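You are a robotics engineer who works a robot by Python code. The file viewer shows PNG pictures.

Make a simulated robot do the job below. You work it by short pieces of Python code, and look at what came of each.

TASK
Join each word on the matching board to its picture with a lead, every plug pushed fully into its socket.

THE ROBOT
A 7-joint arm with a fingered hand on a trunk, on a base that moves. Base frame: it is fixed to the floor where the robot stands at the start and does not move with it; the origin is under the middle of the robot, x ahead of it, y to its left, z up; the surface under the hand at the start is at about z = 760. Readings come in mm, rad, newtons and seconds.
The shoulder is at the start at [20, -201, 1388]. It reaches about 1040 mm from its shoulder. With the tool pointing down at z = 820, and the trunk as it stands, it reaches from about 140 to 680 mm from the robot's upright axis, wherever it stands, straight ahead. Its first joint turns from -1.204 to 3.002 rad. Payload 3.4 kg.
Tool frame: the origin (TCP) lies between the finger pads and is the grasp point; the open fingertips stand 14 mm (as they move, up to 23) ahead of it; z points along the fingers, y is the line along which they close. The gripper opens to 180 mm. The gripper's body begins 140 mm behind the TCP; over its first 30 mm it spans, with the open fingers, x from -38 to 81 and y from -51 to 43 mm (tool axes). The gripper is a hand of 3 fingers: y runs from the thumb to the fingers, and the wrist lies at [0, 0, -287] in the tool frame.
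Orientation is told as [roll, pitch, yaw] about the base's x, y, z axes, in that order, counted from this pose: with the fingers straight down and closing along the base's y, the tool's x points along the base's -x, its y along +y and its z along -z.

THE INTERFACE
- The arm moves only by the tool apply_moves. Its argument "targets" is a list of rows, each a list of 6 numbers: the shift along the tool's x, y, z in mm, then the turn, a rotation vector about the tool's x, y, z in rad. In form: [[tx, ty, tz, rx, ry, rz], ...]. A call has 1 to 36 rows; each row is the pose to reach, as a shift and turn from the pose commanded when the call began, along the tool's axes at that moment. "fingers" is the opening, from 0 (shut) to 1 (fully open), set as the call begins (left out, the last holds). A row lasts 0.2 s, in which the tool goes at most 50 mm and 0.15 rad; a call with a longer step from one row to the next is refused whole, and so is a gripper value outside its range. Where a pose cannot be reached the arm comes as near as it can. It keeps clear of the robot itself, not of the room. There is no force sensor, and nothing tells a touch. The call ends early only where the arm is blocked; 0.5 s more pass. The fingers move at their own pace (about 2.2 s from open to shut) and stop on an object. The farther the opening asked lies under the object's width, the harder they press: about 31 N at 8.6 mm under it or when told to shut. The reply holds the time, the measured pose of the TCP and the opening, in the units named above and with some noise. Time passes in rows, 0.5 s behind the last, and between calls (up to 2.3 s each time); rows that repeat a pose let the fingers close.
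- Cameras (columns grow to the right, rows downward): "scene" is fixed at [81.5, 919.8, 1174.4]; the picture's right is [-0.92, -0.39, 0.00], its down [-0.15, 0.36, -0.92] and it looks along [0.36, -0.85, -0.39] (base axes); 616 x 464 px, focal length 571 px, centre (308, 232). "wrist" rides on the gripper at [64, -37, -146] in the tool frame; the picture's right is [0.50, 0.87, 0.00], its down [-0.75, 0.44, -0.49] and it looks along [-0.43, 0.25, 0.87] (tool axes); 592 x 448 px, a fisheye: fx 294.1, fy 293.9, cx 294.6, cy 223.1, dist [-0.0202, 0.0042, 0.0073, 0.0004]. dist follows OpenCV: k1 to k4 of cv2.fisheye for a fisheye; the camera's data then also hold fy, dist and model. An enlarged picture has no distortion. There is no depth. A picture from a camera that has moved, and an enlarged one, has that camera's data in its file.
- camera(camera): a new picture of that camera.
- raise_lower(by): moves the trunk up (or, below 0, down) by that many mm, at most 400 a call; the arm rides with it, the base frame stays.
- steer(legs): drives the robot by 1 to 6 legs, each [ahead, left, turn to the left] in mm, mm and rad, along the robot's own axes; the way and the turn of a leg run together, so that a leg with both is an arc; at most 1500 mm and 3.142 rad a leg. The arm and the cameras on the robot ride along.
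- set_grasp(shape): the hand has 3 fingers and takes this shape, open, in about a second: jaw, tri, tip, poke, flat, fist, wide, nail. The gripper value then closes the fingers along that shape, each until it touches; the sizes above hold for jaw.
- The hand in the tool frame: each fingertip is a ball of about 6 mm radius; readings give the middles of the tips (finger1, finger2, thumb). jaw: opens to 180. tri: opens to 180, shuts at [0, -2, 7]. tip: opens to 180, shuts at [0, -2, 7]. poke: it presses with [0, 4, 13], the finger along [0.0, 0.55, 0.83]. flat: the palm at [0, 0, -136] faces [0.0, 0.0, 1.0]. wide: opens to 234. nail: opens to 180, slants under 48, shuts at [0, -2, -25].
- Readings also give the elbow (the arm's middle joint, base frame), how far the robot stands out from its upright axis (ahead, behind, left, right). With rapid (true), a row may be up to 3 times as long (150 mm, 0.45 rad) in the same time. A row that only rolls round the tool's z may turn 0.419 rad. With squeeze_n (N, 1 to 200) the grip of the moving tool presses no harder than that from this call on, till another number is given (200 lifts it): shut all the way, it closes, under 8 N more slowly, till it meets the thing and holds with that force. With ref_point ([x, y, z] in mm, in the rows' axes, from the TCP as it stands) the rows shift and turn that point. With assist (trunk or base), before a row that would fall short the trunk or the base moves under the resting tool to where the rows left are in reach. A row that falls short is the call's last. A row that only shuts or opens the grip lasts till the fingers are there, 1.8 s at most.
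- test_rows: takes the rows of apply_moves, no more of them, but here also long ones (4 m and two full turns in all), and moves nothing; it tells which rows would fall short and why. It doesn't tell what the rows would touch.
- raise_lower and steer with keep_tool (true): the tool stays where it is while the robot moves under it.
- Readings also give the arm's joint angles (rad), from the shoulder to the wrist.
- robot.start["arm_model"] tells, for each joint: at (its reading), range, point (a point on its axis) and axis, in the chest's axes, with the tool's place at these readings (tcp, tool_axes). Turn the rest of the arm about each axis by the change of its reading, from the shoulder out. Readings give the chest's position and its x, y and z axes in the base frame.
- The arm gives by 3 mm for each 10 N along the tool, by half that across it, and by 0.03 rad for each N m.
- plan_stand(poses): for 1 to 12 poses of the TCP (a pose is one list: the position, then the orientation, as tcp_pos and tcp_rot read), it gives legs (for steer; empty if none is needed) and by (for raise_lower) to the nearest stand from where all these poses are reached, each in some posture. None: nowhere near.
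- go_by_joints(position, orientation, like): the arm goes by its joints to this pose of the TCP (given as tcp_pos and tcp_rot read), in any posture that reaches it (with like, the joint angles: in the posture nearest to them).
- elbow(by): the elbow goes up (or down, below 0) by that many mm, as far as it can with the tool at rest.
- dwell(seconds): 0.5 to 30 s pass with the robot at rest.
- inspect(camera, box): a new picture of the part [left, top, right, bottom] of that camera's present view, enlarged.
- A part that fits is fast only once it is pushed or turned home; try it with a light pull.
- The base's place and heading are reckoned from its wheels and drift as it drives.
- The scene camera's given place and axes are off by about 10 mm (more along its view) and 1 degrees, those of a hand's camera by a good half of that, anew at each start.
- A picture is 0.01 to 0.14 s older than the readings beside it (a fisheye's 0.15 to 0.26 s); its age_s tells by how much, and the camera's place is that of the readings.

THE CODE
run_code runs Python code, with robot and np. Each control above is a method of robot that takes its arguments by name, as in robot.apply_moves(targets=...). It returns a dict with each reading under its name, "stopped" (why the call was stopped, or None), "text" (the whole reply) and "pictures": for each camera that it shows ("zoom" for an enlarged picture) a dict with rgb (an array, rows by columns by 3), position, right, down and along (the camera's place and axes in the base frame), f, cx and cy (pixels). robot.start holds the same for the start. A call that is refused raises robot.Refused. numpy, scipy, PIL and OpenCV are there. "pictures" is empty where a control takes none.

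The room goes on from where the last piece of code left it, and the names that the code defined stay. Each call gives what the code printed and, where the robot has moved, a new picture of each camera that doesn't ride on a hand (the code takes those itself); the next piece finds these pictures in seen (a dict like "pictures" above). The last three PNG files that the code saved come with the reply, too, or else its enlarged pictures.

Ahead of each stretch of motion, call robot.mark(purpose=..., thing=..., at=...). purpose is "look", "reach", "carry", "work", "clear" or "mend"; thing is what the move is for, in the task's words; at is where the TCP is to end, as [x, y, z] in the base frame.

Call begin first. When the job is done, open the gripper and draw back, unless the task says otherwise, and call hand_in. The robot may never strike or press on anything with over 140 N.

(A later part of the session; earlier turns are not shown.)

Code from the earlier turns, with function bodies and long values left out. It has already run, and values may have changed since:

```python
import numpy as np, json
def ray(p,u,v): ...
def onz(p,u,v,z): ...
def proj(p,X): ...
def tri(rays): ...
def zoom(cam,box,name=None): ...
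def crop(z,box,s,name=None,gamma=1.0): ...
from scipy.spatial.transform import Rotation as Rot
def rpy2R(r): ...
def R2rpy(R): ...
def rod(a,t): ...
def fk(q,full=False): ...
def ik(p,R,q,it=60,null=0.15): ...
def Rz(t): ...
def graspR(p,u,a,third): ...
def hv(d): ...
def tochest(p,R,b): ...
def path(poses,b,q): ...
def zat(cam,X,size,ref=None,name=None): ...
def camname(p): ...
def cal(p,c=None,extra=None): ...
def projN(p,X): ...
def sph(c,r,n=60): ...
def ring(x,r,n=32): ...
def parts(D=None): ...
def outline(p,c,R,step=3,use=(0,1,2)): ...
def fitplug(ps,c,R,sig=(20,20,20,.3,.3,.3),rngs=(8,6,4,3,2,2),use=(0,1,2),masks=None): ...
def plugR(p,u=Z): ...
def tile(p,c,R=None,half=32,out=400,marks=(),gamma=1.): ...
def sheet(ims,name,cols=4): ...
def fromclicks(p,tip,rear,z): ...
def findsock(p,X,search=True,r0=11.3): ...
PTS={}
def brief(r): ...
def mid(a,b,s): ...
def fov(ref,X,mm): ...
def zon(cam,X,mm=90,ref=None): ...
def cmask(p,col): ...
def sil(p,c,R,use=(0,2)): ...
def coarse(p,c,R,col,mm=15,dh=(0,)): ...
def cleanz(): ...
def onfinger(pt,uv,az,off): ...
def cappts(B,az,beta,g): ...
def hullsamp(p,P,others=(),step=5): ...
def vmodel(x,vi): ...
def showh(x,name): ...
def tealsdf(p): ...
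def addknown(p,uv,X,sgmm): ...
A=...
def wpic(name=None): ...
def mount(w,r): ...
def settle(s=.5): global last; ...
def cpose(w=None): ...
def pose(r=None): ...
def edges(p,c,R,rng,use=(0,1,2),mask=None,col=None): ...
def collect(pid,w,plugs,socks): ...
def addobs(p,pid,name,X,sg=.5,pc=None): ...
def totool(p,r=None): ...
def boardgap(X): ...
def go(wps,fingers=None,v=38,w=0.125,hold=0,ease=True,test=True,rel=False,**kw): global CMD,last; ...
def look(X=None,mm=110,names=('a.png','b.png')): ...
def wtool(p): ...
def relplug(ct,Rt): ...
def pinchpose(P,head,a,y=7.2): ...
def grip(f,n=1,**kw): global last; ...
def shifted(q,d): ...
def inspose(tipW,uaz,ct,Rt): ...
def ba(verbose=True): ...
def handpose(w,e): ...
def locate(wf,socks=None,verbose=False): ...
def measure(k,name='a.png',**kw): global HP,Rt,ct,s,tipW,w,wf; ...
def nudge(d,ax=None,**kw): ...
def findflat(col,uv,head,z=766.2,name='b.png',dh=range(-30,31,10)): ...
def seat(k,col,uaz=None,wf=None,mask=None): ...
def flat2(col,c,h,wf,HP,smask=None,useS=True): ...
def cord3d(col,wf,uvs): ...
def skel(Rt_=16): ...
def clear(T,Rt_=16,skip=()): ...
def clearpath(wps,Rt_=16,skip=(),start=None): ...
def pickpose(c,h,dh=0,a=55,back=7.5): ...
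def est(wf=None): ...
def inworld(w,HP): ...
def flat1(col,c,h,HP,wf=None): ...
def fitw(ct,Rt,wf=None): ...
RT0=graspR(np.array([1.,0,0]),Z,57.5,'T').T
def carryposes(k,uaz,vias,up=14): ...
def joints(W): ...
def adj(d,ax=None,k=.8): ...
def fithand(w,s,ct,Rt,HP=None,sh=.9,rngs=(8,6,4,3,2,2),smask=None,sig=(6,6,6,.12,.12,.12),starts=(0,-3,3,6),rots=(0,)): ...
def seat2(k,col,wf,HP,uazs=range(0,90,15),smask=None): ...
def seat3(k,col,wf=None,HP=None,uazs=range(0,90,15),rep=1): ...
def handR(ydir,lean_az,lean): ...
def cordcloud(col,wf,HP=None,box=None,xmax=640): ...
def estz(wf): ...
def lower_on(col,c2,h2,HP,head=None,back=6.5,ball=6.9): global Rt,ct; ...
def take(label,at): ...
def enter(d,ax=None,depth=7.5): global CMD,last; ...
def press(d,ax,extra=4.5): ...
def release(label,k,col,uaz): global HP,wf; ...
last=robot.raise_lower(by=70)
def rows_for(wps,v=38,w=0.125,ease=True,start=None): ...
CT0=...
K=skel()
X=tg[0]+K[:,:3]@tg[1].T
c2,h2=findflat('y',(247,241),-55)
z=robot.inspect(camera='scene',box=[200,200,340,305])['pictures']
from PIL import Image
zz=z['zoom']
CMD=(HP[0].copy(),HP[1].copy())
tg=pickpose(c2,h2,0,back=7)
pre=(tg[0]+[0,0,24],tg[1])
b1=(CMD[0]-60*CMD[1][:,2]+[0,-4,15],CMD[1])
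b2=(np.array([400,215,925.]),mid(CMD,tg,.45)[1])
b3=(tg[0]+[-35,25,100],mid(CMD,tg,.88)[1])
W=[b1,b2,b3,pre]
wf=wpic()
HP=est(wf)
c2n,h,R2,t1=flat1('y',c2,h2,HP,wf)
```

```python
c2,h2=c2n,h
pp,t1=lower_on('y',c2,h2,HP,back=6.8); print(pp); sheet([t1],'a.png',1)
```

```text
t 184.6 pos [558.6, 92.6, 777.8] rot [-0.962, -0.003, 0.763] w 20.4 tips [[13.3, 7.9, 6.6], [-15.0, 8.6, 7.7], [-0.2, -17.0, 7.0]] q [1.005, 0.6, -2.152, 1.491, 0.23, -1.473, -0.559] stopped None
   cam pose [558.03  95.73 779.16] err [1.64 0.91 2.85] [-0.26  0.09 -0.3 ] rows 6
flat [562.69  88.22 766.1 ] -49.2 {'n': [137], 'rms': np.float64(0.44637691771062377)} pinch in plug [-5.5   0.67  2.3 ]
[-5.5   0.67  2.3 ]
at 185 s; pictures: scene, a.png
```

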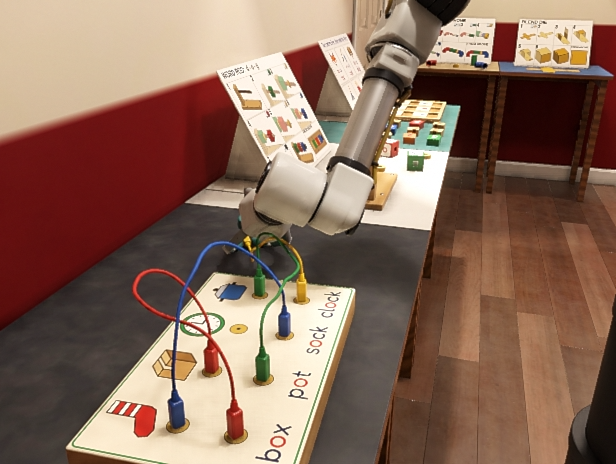

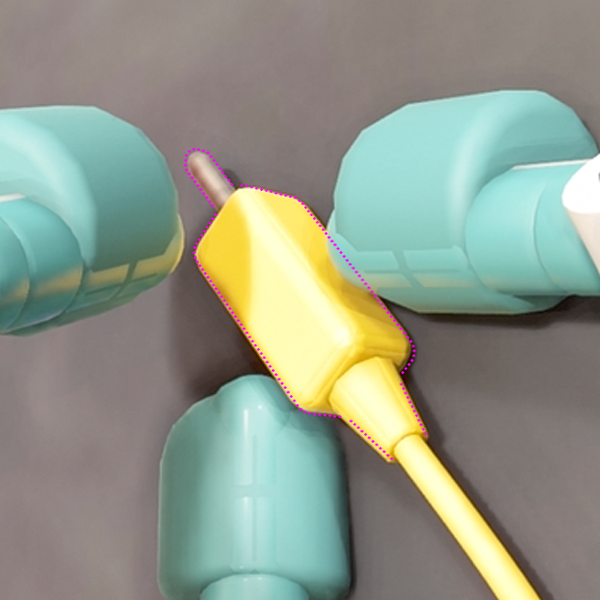

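```python
take('yellow lead, second plug',PTS['p_clock']+[0,0,36])
ct,Rt,t=fitw(CT0,RT0); print(ct,Rt[:,0]); sheet([t] if not isinstance(t,list) else t,'a.png',1)
wf=wpic(); Image.fromarray(wf['rgb']).save('d.png')
```

```text
t 186.0 pos [558.5, 92.4, 777.8] rot [-0.962, -0.003, 0.763] w 12.2 tips [[11.1, 4.3, 5.8], [-8.7, 3.3, 6.2], [0.3, -4.7, 4.4]] q [1.005, 0.602, -2.152, 1.491, 0.23, -1.473, -0.559] stopped None
t 187.2 pos [559.2, 95.6, 798.3] rot [-0.962, -0.003, 0.763] w 12.2 tips [[11.1, 4.3, 5.8], [-8.7, 3.3, 6.2], [0.3, -4.7, 4.4]] q [1.03, 0.63, -2.138, 1.559, 0.232, -1.508, -0.578] stopped None
   cam pose [558.14  95.82 799.17] err [1.75 1.   2.86] [-0.38  0.11 -0.18] rows 3
{'pinch_in_plug': [-7.4, 0.6, -0.7], 'p_tool': [0.048, -0.5, 0.865], 'a': 60.0} centre [ 0.92  2.52 13.54] {'n': [62], 'rms': np.float64(0.4145312204595664)}
[ 0.92  2.52 13.54] [ 0.05 -0.5   0.86]
at 187 s; pictures: scene, a.png, d.png
```

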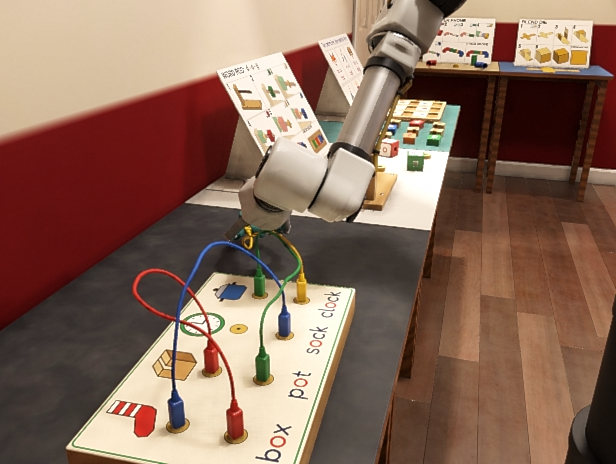

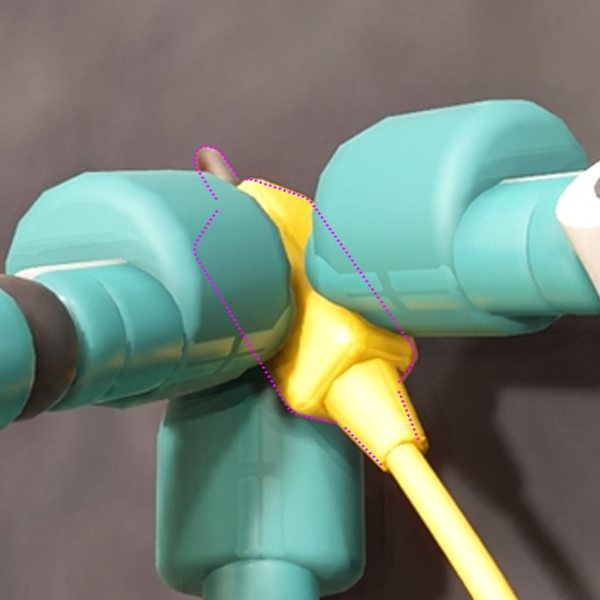

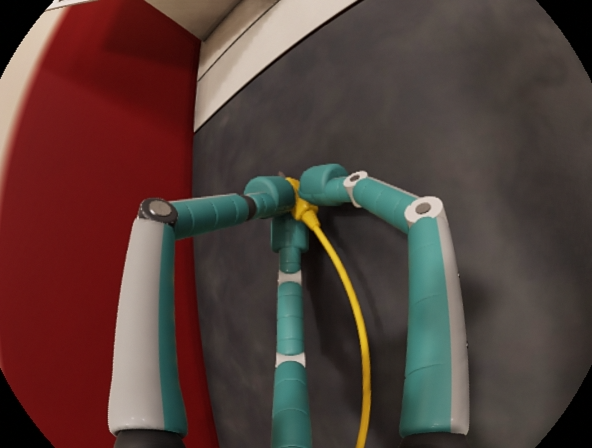

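```python
CMD=est(); uaz=-38
W=carryposes('p_clock',uaz,[((550,135,865),.18),((520,240,905),.55),((475,345,905),.9),((425,383,880),1.)],13)
print(W[-1][0]); print(clearpath(W,11)); joints(W)
print(robot.test_rows(targets=rows_for(W,34,.12,True,CMD))['text'])
```

```text
[411.58 386.28 852.24]
{'table': 31.8, 'p_pot': 46.6, 'w_sock': 37.0, 'board': 34.4}
   [ 0.5   0.69 -1.12  1.79  0.09 -1.63 -1.29] 0.0
   [ 1.02  0.78 -1.44  1.89  0.99 -1.49 -1.23] 0.0
   [ 1.05  0.66 -1.35  1.66  1.54 -1.42 -1.49] 0.0
   [ 0.94  0.63 -1.3   1.65  1.59 -1.4  -1.52] 0.0
   [ 0.89  0.62 -1.29  1.65  1.54 -1.37 -1.53] 0.0
every row is in reach
fingertips at the last pose, as now bent (base frame): [[400.0, 381.0, 848.0], [412.0, 397.0, 848.0], [413.0, 385.0, 845.0]]
at 187 s; pictures: scene
```

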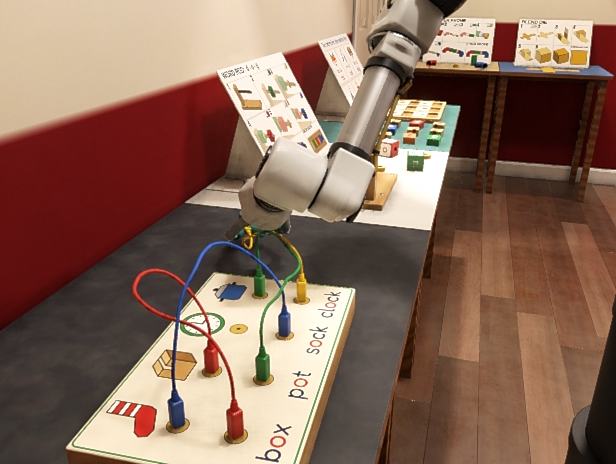

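```python
go(W,v=34,w=.12,rel=True,hold=2)
d,ax=measure('p_clock',starts=(0,-3,3,6),rots=(0,-5,5,10),sig=(8,8,8,.12,.12,.12))
Image.fromarray(wf['rgb']).save('d.png')
```

```text
t 191.0 pos [409.0, 385.1, 851.0] rot [0.53, -0.053, 0.93] w 10.5 tips [[10.3, 5.5, 5.9], [-9.2, 4.3, 6.6], [-0.9, -4.7, 5.2]] q [1.148, 0.634, -1.655, 1.644, 1.738, -1.154, -1.546] stopped None
   cam pose [409.86 383.51 851.69] err [-1.73 -2.77 -0.55] [0.34 0.11 0.18] rows 18
located by ['w_clock', 'p_pot', 'w_sock', 'p_clock', 'w_box'] corr [-0.48  0.35  0.13] max res 1.0
fit {'pinch_in_plug': [-7.5, 0.6, 0.8], 'p_tool': [0.056, -0.503, 0.863], 'a': 59.8} tip [  2.71 -10.86  39.45] n [70, 123] scores [133, 133, 133, 134, 133, 134, 133, 134, 133, 133, 133, 133, 134, 134, 134, 136] shift [-0.4  -0.16 -0.13]
tip-socket [-2.43 -1.78 12.27] axis deg [-0.18 -0.2 ] HP-CMD [-1.03 -2.49 -0.69]
at 191 s; pictures: scene, a.png, d.png
```

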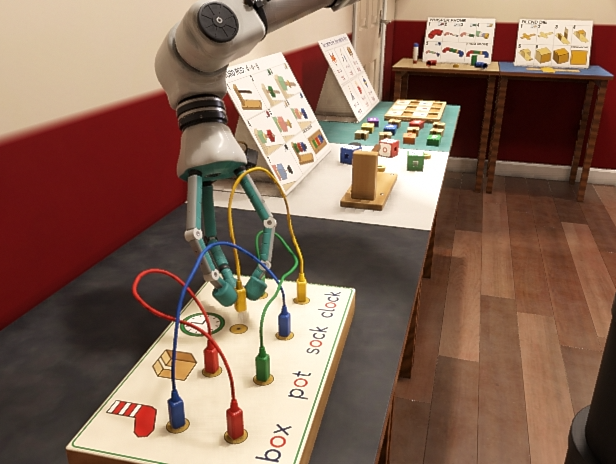

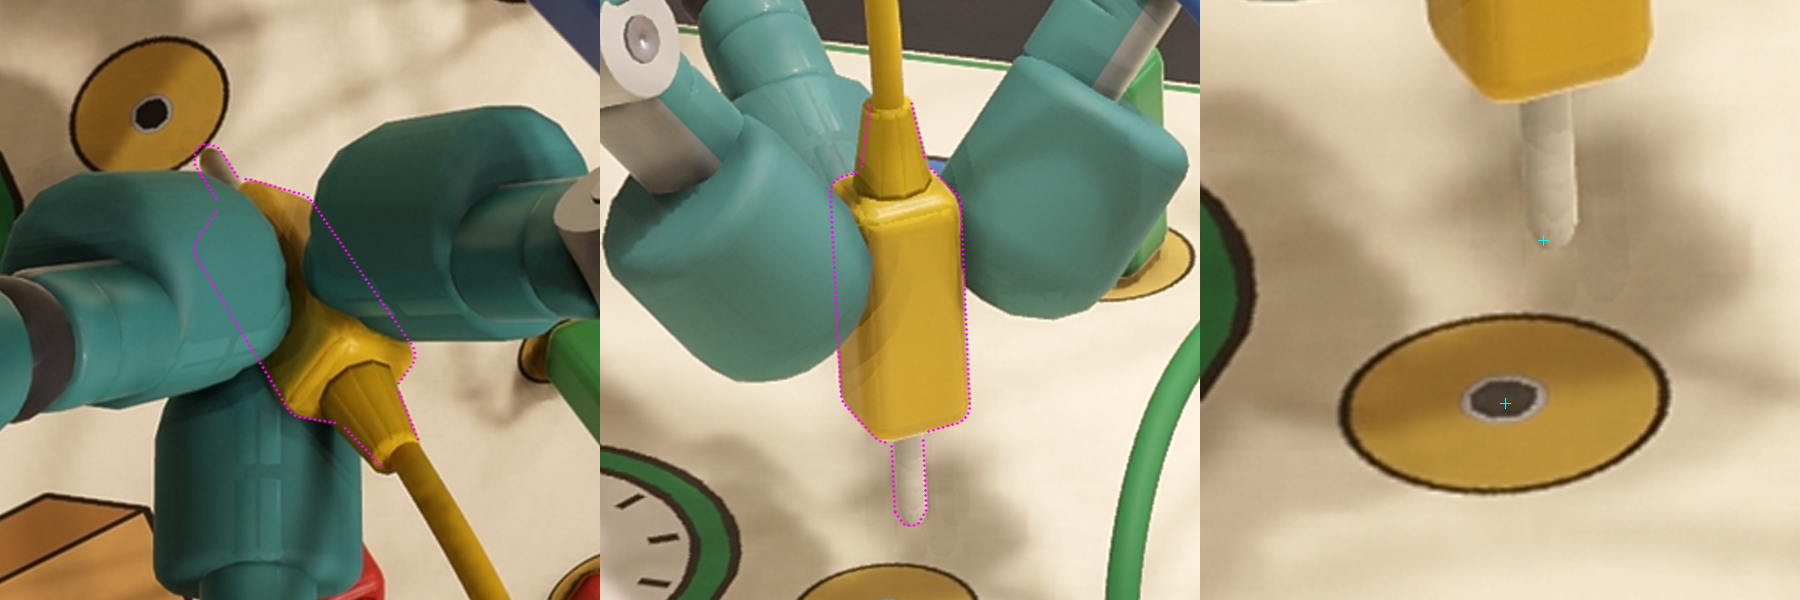

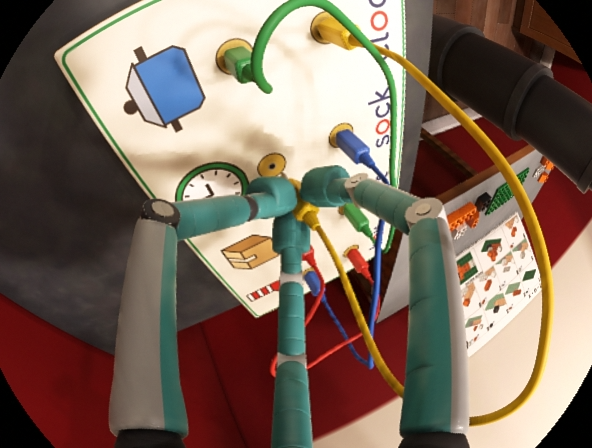

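```python
robot.mark(purpose='work',thing='yellow lead, second plug into the clock picture socket',at=(CMD[0]+[2,2,-26]).round().tolist())
go([adj([-d[0],-d[1],3.8-d[2]],ax,.85)],v=5,w=.05,rel=True,ease=False,test=False,hold=2)
d,ax=measure('p_clock',starts=(0,-2,2),rots=(0,-3,3))
```

```text
t 192.2 pos [412.7, 386.4, 840.8] rot [0.53, -0.053, 0.93] w 10.4 tips [[10.3, 5.5, 5.9], [-9.2, 4.3, 6.6], [-0.9, -4.7, 5.2]] q [1.136, 0.614, -1.653, 1.611, 1.737, -1.15, -1.562] stopped None
   cam pose [413.71 385.04 841.9 ] err [-0.2  -2.9  -1.88] [0.06 0.19 0.12] rows 4
located by ['w_clock', 'p_pot', 'w_sock', 'p_clock', 'w_box', 'p_sock'] corr [0.36 1.02 0.6 ] max res 0.8
fit {'pinch_in_plug': [-7.2, 0.8, 0.4], 'p_tool': [0.055, -0.502, 0.863], 'a': 59.8} tip [  2.84 -11.03  39.03] n [69, 135] scores [138, 138, 138, 139, 138, 138, 139, 138, 137] shift [-0.12 -0.04 -0.04]
tip-socket [0.82 0.27 3.41] axis deg [-0.15 -0.16] HP-CMD [-0.33 -1.73 -1.35]
at 192 s; pictures: scene, a.png
```

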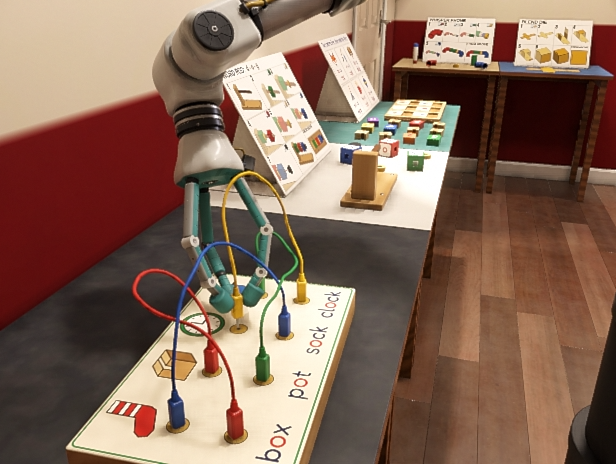

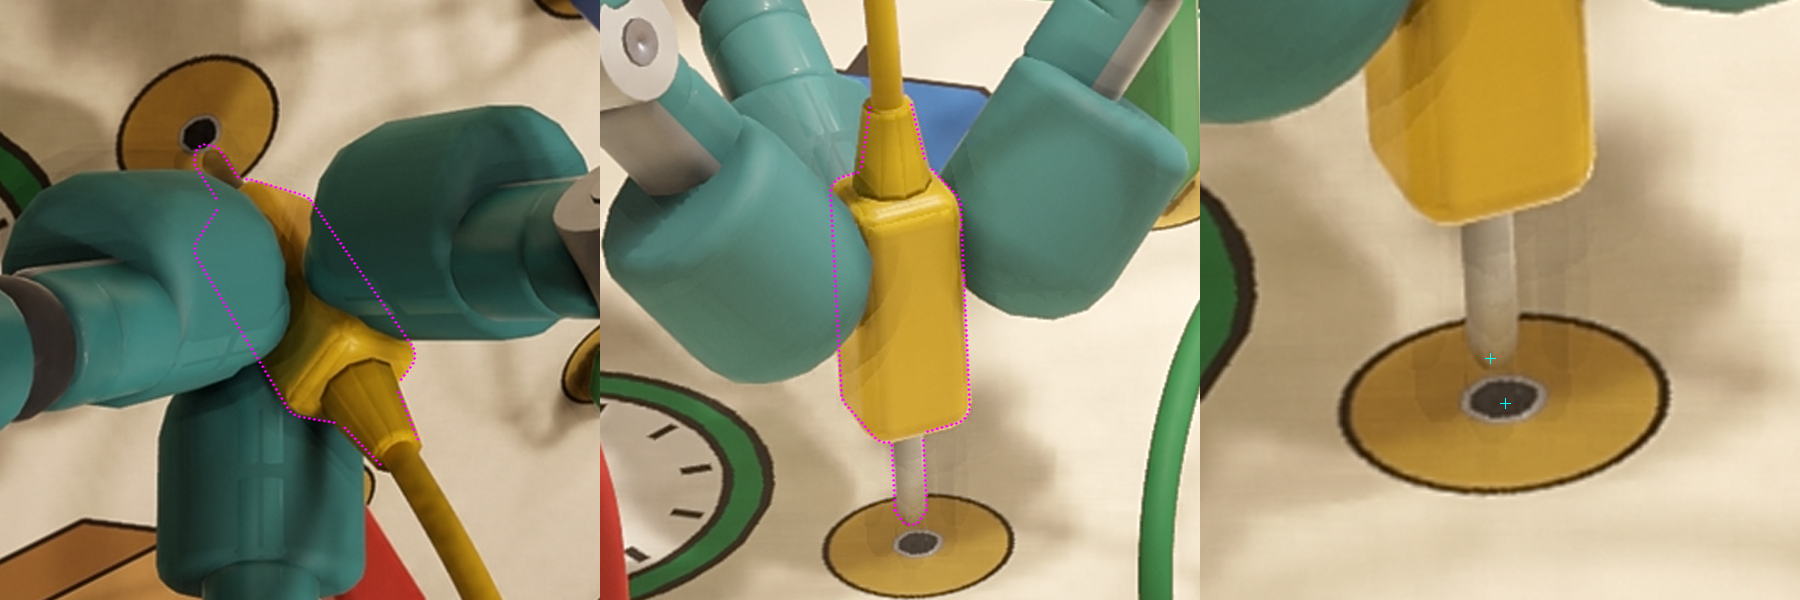

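```python
enter(d)
d,ax=measure('p_clock',starts=(0,-2),rots=(0,-3,3))
```

```text
t 193.7 pos [413.3, 387.5, 833.2] rot [0.529, -0.052, 0.93] w 11.4 tips [[10.9, 6.3, 5.7], [-9.2, 4.3, 6.6], [-0.8, -4.1, 3.7]] q [1.122, 0.606, -1.651, 1.59, 1.733, -1.145, -1.576] stopped None
located by ['w_clock', 'p_pot', 'w_sock', 'p_clock', 'w_box', 'p_sock'] corr [1.05 0.23 0.78] max res 0.7
fit {'pinch_in_plug': [-6.5, 0.5, 0.5], 'p_tool': [0.071, -0.463, 0.884], 'a': 62.4} tip [ 3.06 -9.19 39.15] n [73, 130] scores [120, 121, 119, 122, 122, 121] shift [0.16 0.06 0.04]
tip-socket [-0.74  1.01 -3.98] axis deg [-2.73  0.63] HP-CMD [ 0.42 -1.51  1.36]
at 194 s; pictures: scene, a.png
```

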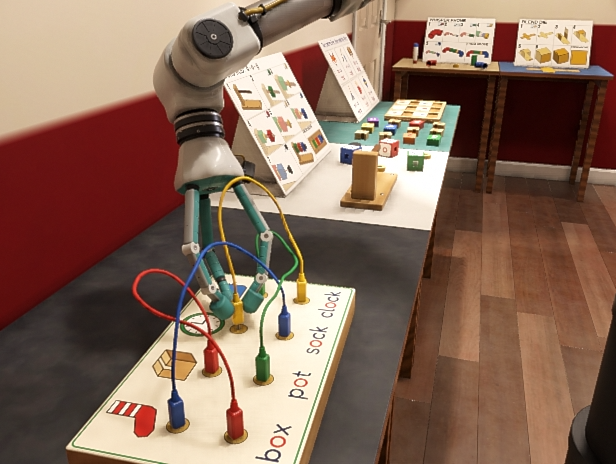

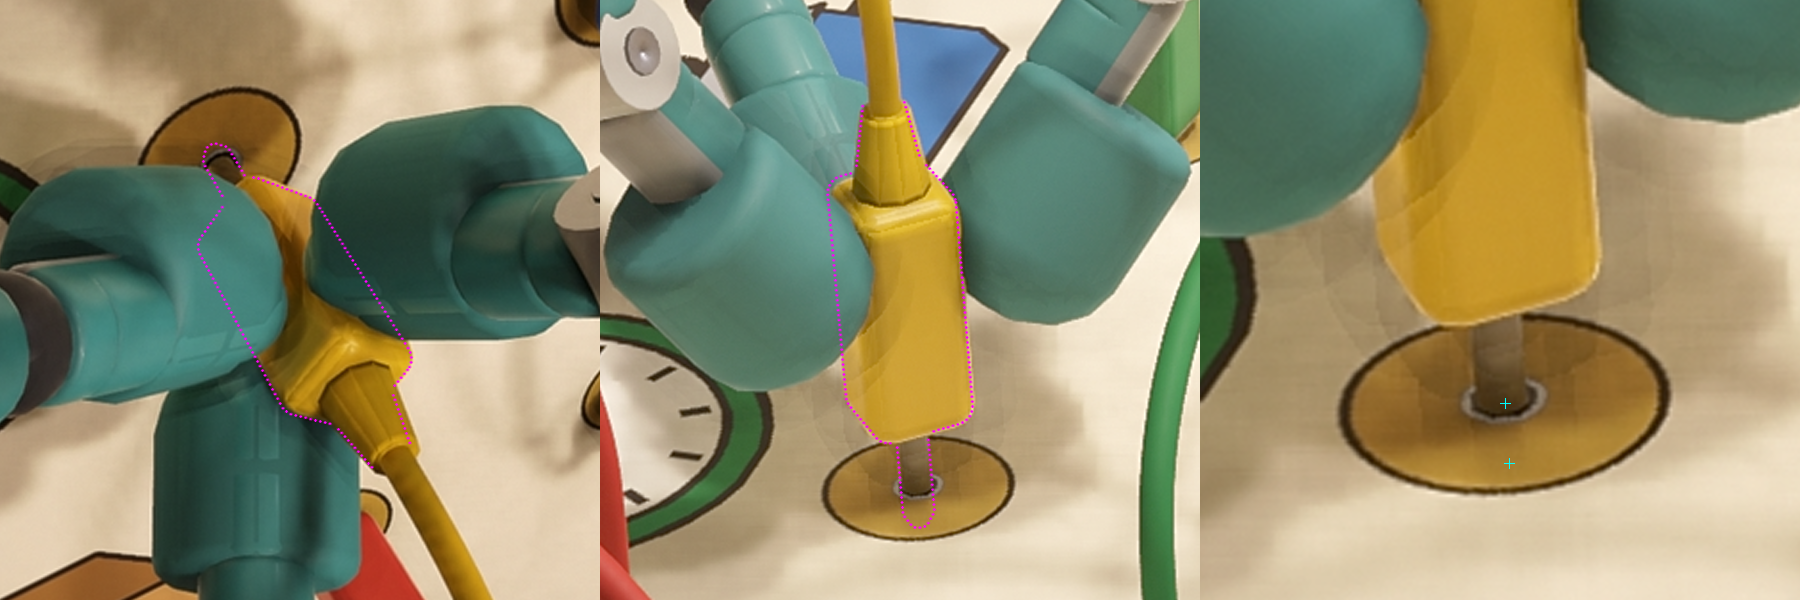

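```python
press(d,ax,6)
im=seat('p_clock','y',uaz); print(est()[0]-CMD[0]); sheet([im],'a.png',1)
```

```text
t 195.4 pos [413.4, 388.4, 822.1] rot [0.531, -0.052, 0.93] w 12.2 tips [[11.9, 7.1, 6.3], [-8.5, 6.3, 6.1], [-0.8, -4.1, 3.7]] q [1.103, 0.588, -1.649, 1.555, 1.728, -1.14, -1.597] stopped None
   cam pose [414.36 387.05 822.68] err [ 2.41 -0.88  5.83] [0.27 0.38 0.23] rows 7
p_clock gap under body 0.16 xy [0.41 0.24] tilt [ 0.55 -2.01] {'n': [97], 'rms': np.float64(0.3223689364304745)}
[ 1.94 -0.2   5.54]
at 195 s; pictures: scene, a.png
```

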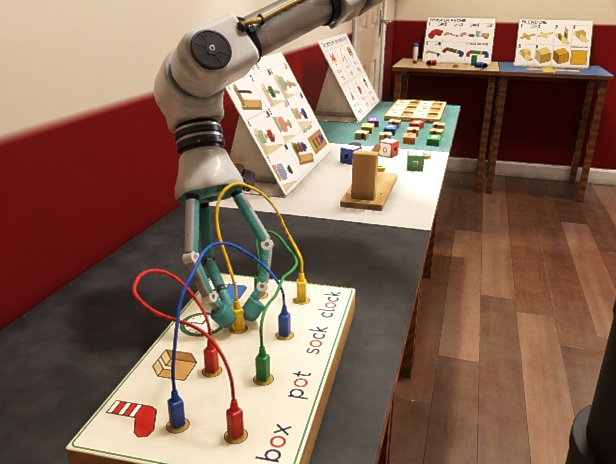

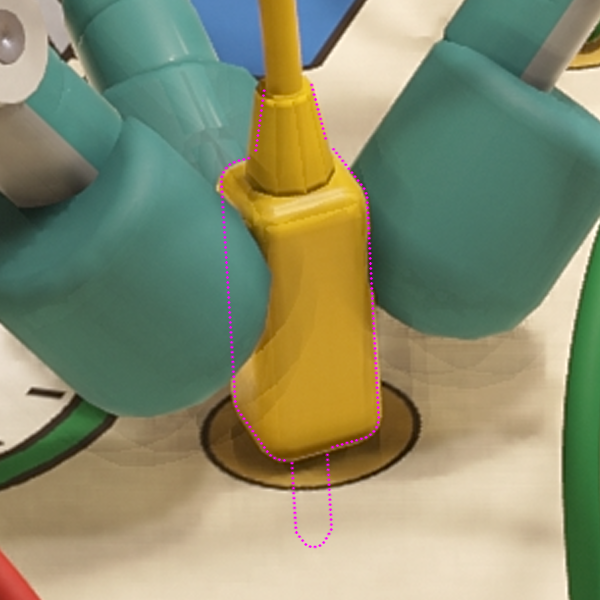

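```python
ims=release('yellow lead, second plug','p_clock','y',uaz); sheet(ims,'a.png',2)
Image.fromarray(wf['rgb']).save('d.png')
```

```text
t 196.8 pos [411.9, 385.9, 829.4] rot [0.529, -0.052, 0.931] w 29.0 tips [[19.1, 10.5, 8.1], [-18.6, 11.2, 7.1], [0.0, -20.3, 7.3]] q [1.126, 0.604, -1.665, 1.588, 1.735, -1.134, -1.576] stopped None
   cam pose [413.64 387.29 831.22] err [0.13 0.59 0.37] [0.08 0.27 0.13] rows 5
located by ['w_clock', 'p_pot', 'w_sock', 'p_clock', 'w_pot', 'w_box', 'p_sock'] corr [ 0.51 -1.29 -0.31] max res 0.6
[-0.64 -0.52 -0.18]
  ring [ 0.03 -0.01] 68 0.05 10.65
  ring [ 0.02 -0.02] 52 0.04 10.66
p_clock gap 0.44 xy [-0.03  0.08] tilt [-0.23 -1.01] score 177
at 197 s; pictures: scene, a.png, d.png
```

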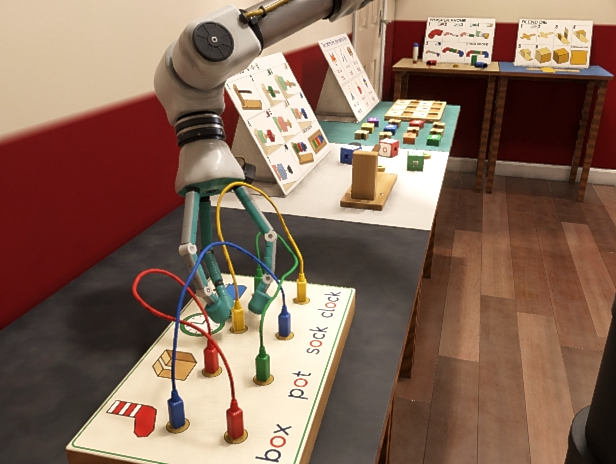

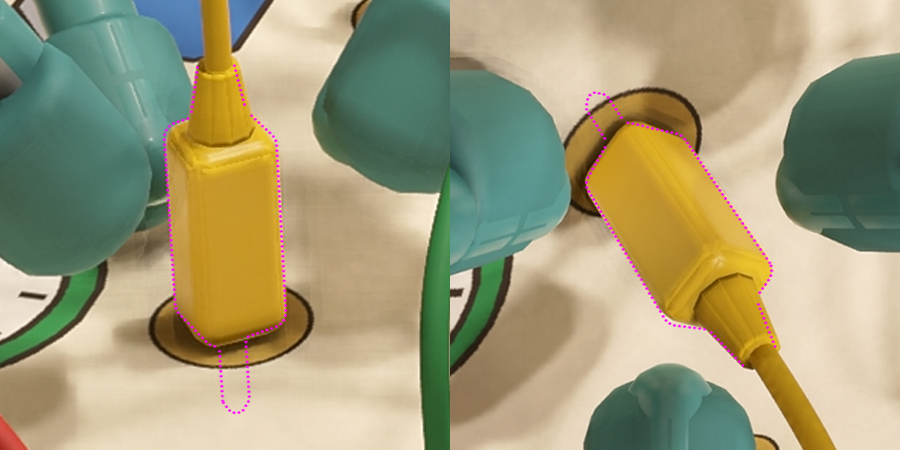

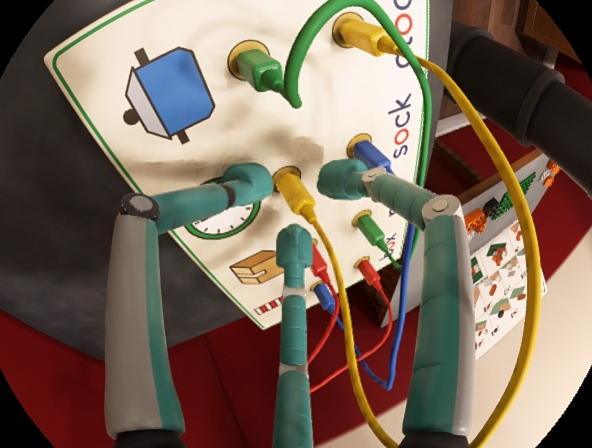

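```python
sc=robot.camera(camera='scene')['pictures']['scene']
print(last['text'])
```

```text
time: 196.8
tcp_pos: [411.9, 385.9, 829.4]
tcp_rot: [0.529, -0.052, 0.931]
grip_width: 29.0
shape: jaw
fingertips: [[19.1, 10.5, 8.1], [-18.6, 11.2, 7.1], [0.0, -20.3, 7.3]]
joint angles: [1.126, 0.604, -1.665, 1.588, 1.735, -1.134, -1.576]
elbow: [310.4, 37.7, 1241.2]
joints allow a turn about the tool's z of: [5.061, -1.396]
trunk travel left (down, up): [-493.0, 49.0]
robot x, y, heading: [-44.7, 404.1, 0.082]
stands out: [616.0, 263.0, 264.0, 472.0]
chest position: [-39.5, 397.2, 1386.9]
chest axes: [[0.9966, 0.0818, -0.0044], [-0.0818, 0.9966, 0.0037], [0.0047, -0.0033, 1.0]]
at 197 s; pictures: none, as the robot has not moved
```

```python
import cv2
qs=cal(sc); qw=inworld(wf,HP)
def pfish(q,X):
    d=X-q['position']; x,y,z=d@q['right'],d@q['down'],d@q['along']; r=np.hypot(x,y); th=np.arctan2(r,z)
    k=[-0.0202,0.0042,0.0073,0.0004]; t=th*(1+k[0]*th**2+k[1]*th**4+k[2]*th**6+k[3]*th**8)
    return np.c_[294.6+294.1*t*x/r,223.1+293.9*t*y/r]
def cm(rgb,col):
    h=cv2.cvtColor(np.ascontiguousarray(rgb),cv2.COLOR_RGB2HSV).astype(int)
    lo,hi={'y':(17,30),'g':(50,76),'b':(100,125)}[col]
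    return (h[...,0]>=lo)&(h[...,0]<=hi)&(h[...,1]>(175 if col=='y' else 110))&(h[...,2]>50)
G=np.stack(np.meshgrid(np.arange(300,480,2.),np.arange(240,480,2.),np.arange(845,1030,2.),indexing='ij'),-1).reshape(-1,3)
us=projN(qs,G)[0].round().astype(int); uw=pfish(qw,G).round().astype(int)
ok=(us[:,0]>=0)&(us[:,0]<616)&(us[:,1]>=0)&(us[:,1]<464)&(uw[:,0]>=0)&(uw[:,0]<592)&(uw[:,1]>=0)&(uw[:,1]<448)
G,us,uw=G[ok],us[ok],uw[ok]
import matplotlib; matplotlib.use('Agg'); import matplotlib.pyplot as plt
fig,A=plt.subplots(1,3,figsize=(18,7)); CC={}
for col,c_ in (('y','orange'),('g','g')):
    m=cm(sc['rgb'],col)[us[:,1],us[:,0]]&cm(wf['rgb'],col)[uw[:,1],uw[:,0]]; P=G[m]; CC[col]=P
    for a,(i,j) in zip(A,((0,1),(0,2),(1,2))): a.scatter(P[:,i],P[:,j],s=3,c=c_)
K=skel(22); X=HP[0]+K[:72,:3]@HP[1].T
for a,(i,j) in zip(A,((0,1),(0,2),(1,2))): a.scatter(X[:,i],X[:,j],s=30,c='teal'); a.set_aspect('equal'); a.grid()
plt.tight_layout(); plt.savefig('a.png',dpi=80)
```

```text
Traceback (most recent call last):
  File "code120", line 15, in <module>
    import matplotlib; matplotlib.use('Agg'); import matplotlib.pyplot as plt
    ^^^^^^^^^^^^^^^^^
ModuleNotFoundError: No module named 'matplotlib'
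at 197 s; pictures: none, as the robot has not moved
```

```python
CC={}
for col in 'yg':
    m=cm(sc['rgb'],col)[us[:,1],us[:,0]]&cm(wf['rgb'],col)[uw[:,1],uw[:,0]]; CC[col]=G[m]
K=skel(22); X=HP[0]+K[:72,:3]@HP[1].T
def plot3(sets,name='a.png'):
    lo=np.array([290,230,800]); out=[]
    for i,j in ((0,1),(0,2),(1,2)):
        im=np.full((600,600,3),255,np.uint8); f=lambda p:(int((p[i]-lo[i])*2.3),int(599-(p[j]-lo[j])*2.3))
        for g in range(250,1100,50):
            p=np.full(3,g); a,b=f(p); cv2.line(im,(a,0),(a,599),(220,220,220)); cv2.line(im,(0,b),(599,b),(220,220,220))
            cv2.putText(im,str(g),(a,595),0,.4,(0,0,0)); cv2.putText(im,str(g),(0,b),0,.4,(0,0,0))
        for P,c_,r in sets:
            for p in P: cv2.circle(im,f(p),r,c_,-1)
        out.append(im)
    Image.fromarray(np.hstack(out)).save(name)
plot3([(CC['y'],(240,170,0),2),(CC['g'],(0,160,0),2),(X,(0,130,150),5)])
```

```text
at 197 s; pictures: a.png
```

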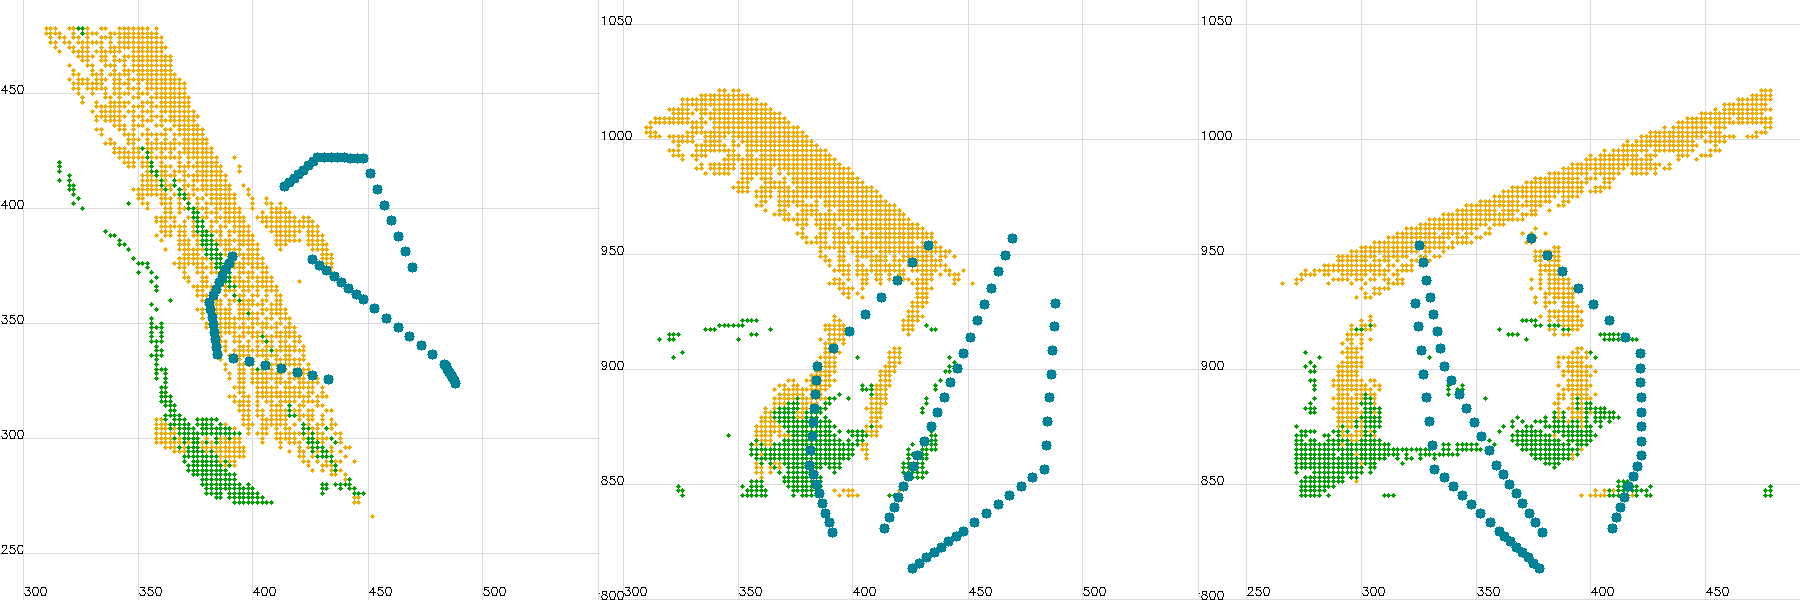

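```python
CMD=(HP[0].copy(),HP[1].copy()); p0,R0=CMD
W=[(p0+30*hv(-33)+[0,0,12],R0),(p0+90*hv(-24)+[0,0,40],R0),(p0+125*hv(-20)+[0,0,135],R0)]
W2=[(p0+130*hv(-20)+[0,0,205],R0)]
print([w_[0] for w_ in W+W2]); print(clearpath(W,22)); joints(W+W2)
print(robot.test_rows(targets=rows_for(W+W2,30,.12,True,CMD))['text'])
robot.mark(purpose='clear',thing='yellow lead, second plug',at=W2[-1][0].round().tolist())
go(W,v=28,rel=True)
wf=wpic(); Image.fromarray(wf['rgb']).save('d.png')
```

```text
[array([438.03, 369.84, 842.67]), array([495.09, 349.57, 870.67]), array([530.33, 343.43, 965.67]), array([ 535.03,  341.72, 1035.67])]
{'board': 8.8, 'table': 48.4, 'p_box': 57.3, 'w_sock': 29.8, 'p_pot': 30.6, 'w_clock': 50.5, 'p_clock': 3.4, 'wall': 47.1}
   [ 0.89  0.59 -1.27  1.53  1.56 -1.4  -1.63] 0.0
   [ 0.98  0.54 -1.23  1.34  1.62 -1.49 -1.74] 0.0
   [ 1.14  0.55 -1.24  1.33  1.73 -1.6  -1.71] 0.0
   [ 1.26  0.59 -1.25  1.38  1.83 -1.65 -1.64] 0.0
every row is in reach
fingertips at the last pose, as now bent (base frame): [[512.0, 335.0, 1033.0], [535.0, 365.0, 1036.0], [547.0, 334.0, 1019.0]]
t 199.1 pos [532.2, 343.8, 966.4] rot [0.529, -0.052, 0.931] w 29.2 tips [[19.4, 10.6, 6.2], [-19.3, 11.7, 7.8], [0.0, -20.3, 7.3]] q [1.332, 0.564, -1.534, 1.316, 1.925, -1.45, -1.742] stopped None
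   cam pose [531.09 342.61 967.74] err [ 0.76 -0.82  2.07] [-0.08  0.05 -0.  ] rows 9
at 199 s; pictures: scene, d.png
```

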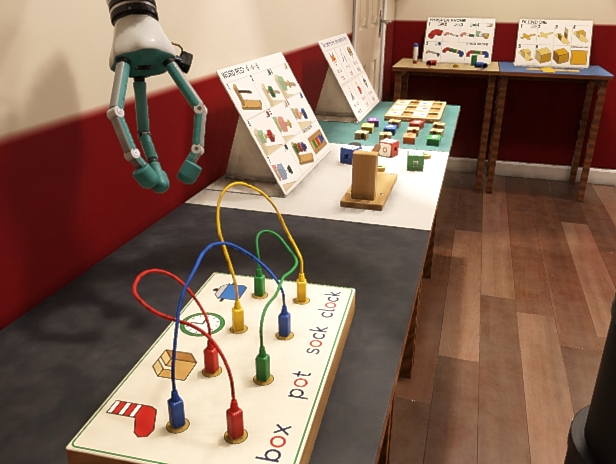

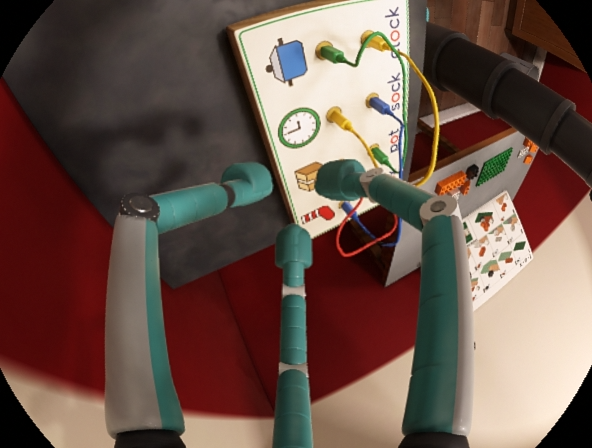

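```python
W2=[(CMD[0]+[-20,0,85],CMD[1])]
robot.mark(purpose='clear',thing='matching board',at=W2[-1][0].round().tolist())
print(clearpath(W2,65))
go(W2,v=20,rel=True,fingers=0.6,hold=1)
wf=wpic(); Image.fromarray(wf['rgb']).save('d.png')
ims=[]
for k,col in (('w_box','r'),('p_box','r'),('w_sock','b'),('p_sock','b'),('w_pot','g'),('p_pot','g'),('w_clock','y'),('p_clock','y')):
    ims+=seat3(k,col)
sheet(ims,'a.png',4)
z=robot.inspect(camera='scene',box=[40,170,430,464])['pictures']['zoom']; Image.fromarray(z['rgb']).save('c.png')
```

```text
{'wall': 49.5}
t 200.7 pos [510.2, 342.2, 1050.6] rot [0.525, -0.055, 0.929] w 108.9 tips [[51.7, 30.2, 6.9], [-52.5, 30.4, 8.1], [0.3, -60.5, 8.4]] q [1.431, 0.66, -1.491, 1.511, 1.979, -1.511, -1.602] stopped None
   cam pose [ 512.23  341.39 1051.92] err [ 1.9  -2.04  1.25] [ 0.04 -0.3  -0.11] rows 7
  ring [-0.01 -0.02] 66 0.03 10.73
w_box gap 0.59 xy [0.06 0.08] tilt [ 0.25 -0.81] score 110
  ring [ 0.01 -0.03] 66 0.04 10.66
p_box gap 0.46 xy [-0.05 -0.02] tilt [-0.09 -0.56] score 88
  ring [-0.   -0.01] 66 0.04 10.71
w_sock gap 0.27 xy [0.04 0.02] tilt [-0.09 -0.49] score 101
  ring [-0.01  0.03] 67 0.03 10.67
p_sock gap 0.1 xy [0.06 0.05] tilt [ 0.46 -0.08] score 110
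  ring [-0.01  0.01] 64 0.03 10.73
w_pot gap 0.49 xy [0.11 0.06] tilt [ 0.17 -1.48] score 111
  ring [-0.02  0.03] 64 0.06 10.61
p_pot gap 0.45 xy [0.04 0.02] tilt [-0.03 -0.86] score 90
  ring [-0.   -0.04] 71 0.05 10.7
w_clock gap 0.64 xy [0.15 0.07] tilt [-0.54  0.63] score 85
  ring [ 0.03 -0.01] 68 0.05 10.65
p_clock gap 0.41 xy [0.11 0.06] tilt [-0.1  -0.52] score 97
at 201 s; pictures: scene, d.png, a.png, c.png
```

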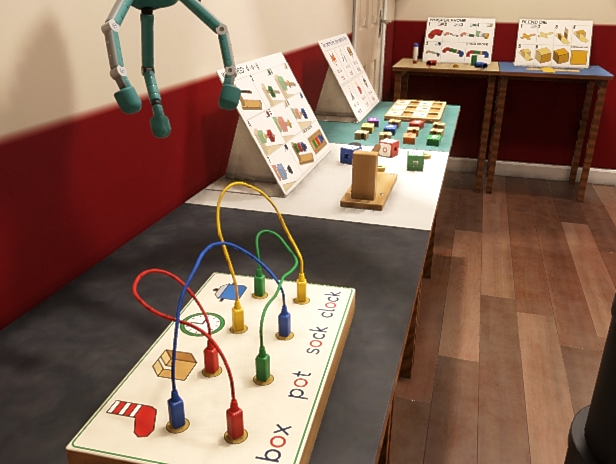

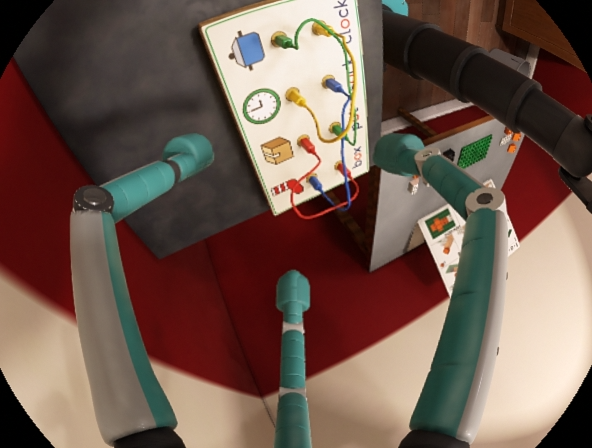

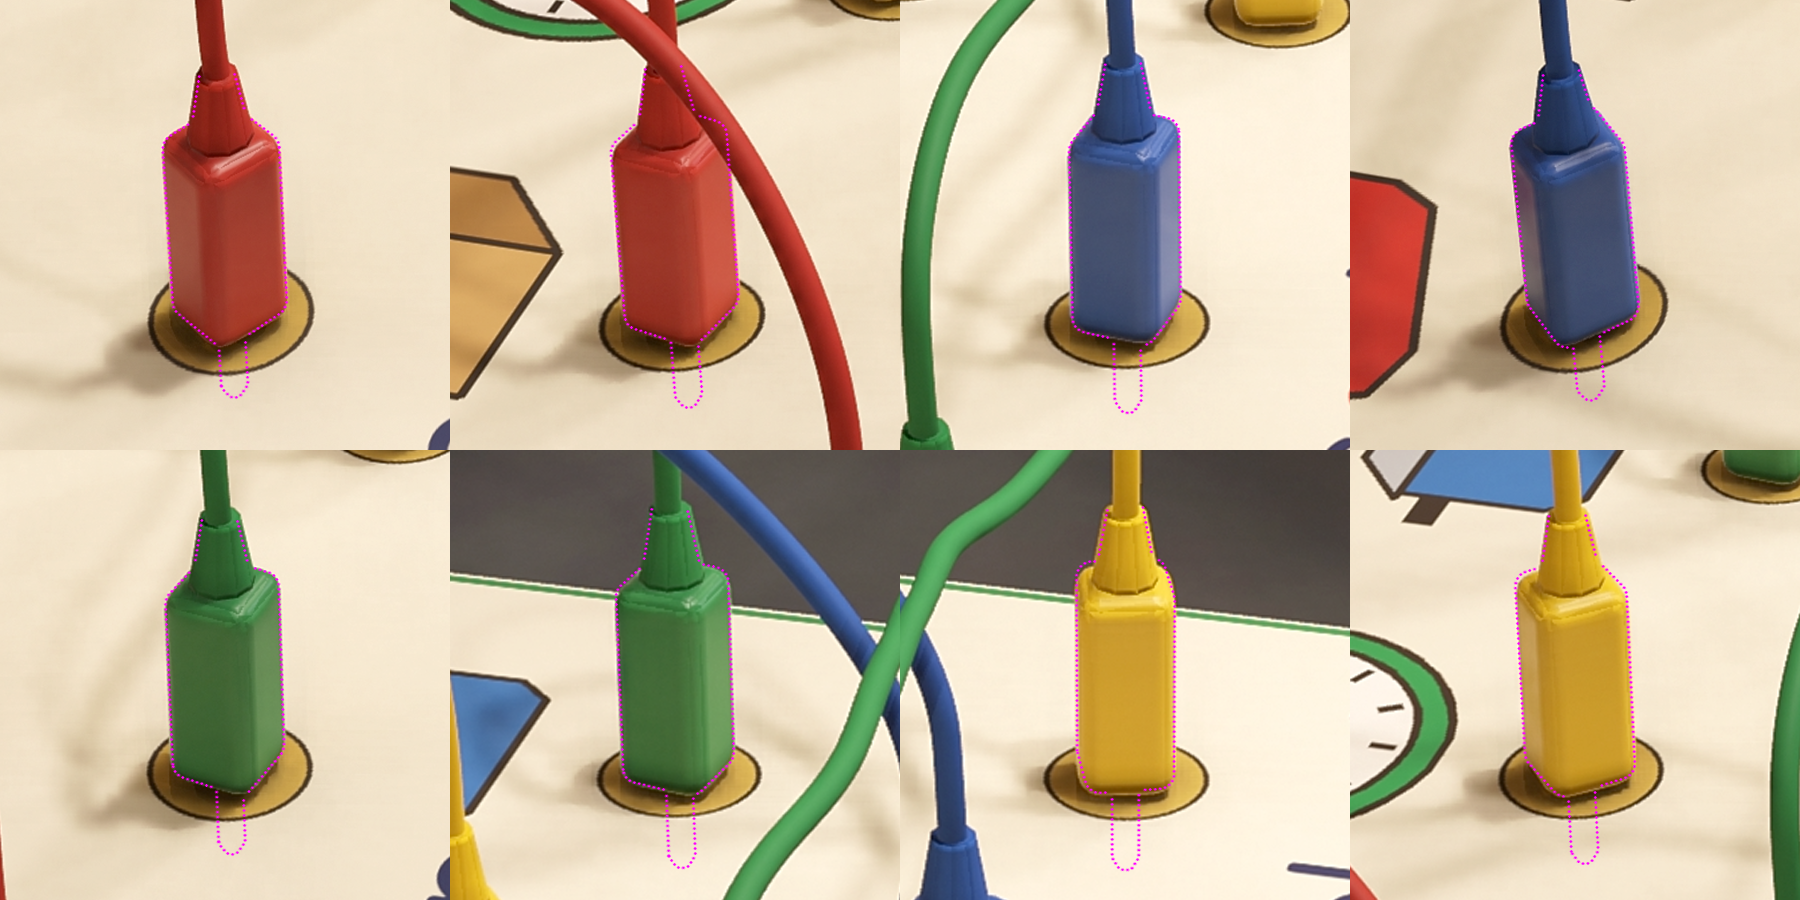

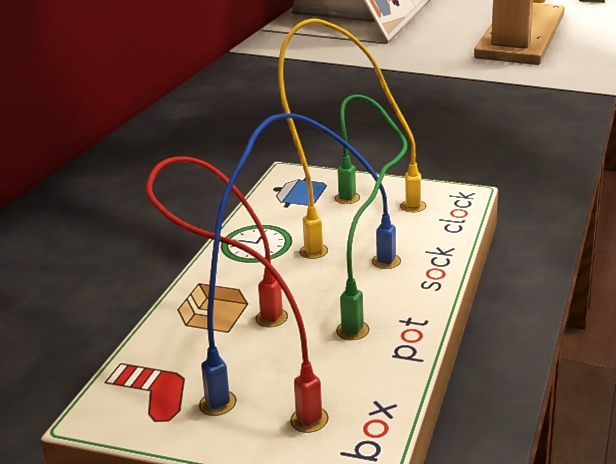

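Request:
hand_in()

```text
Handed in.
```

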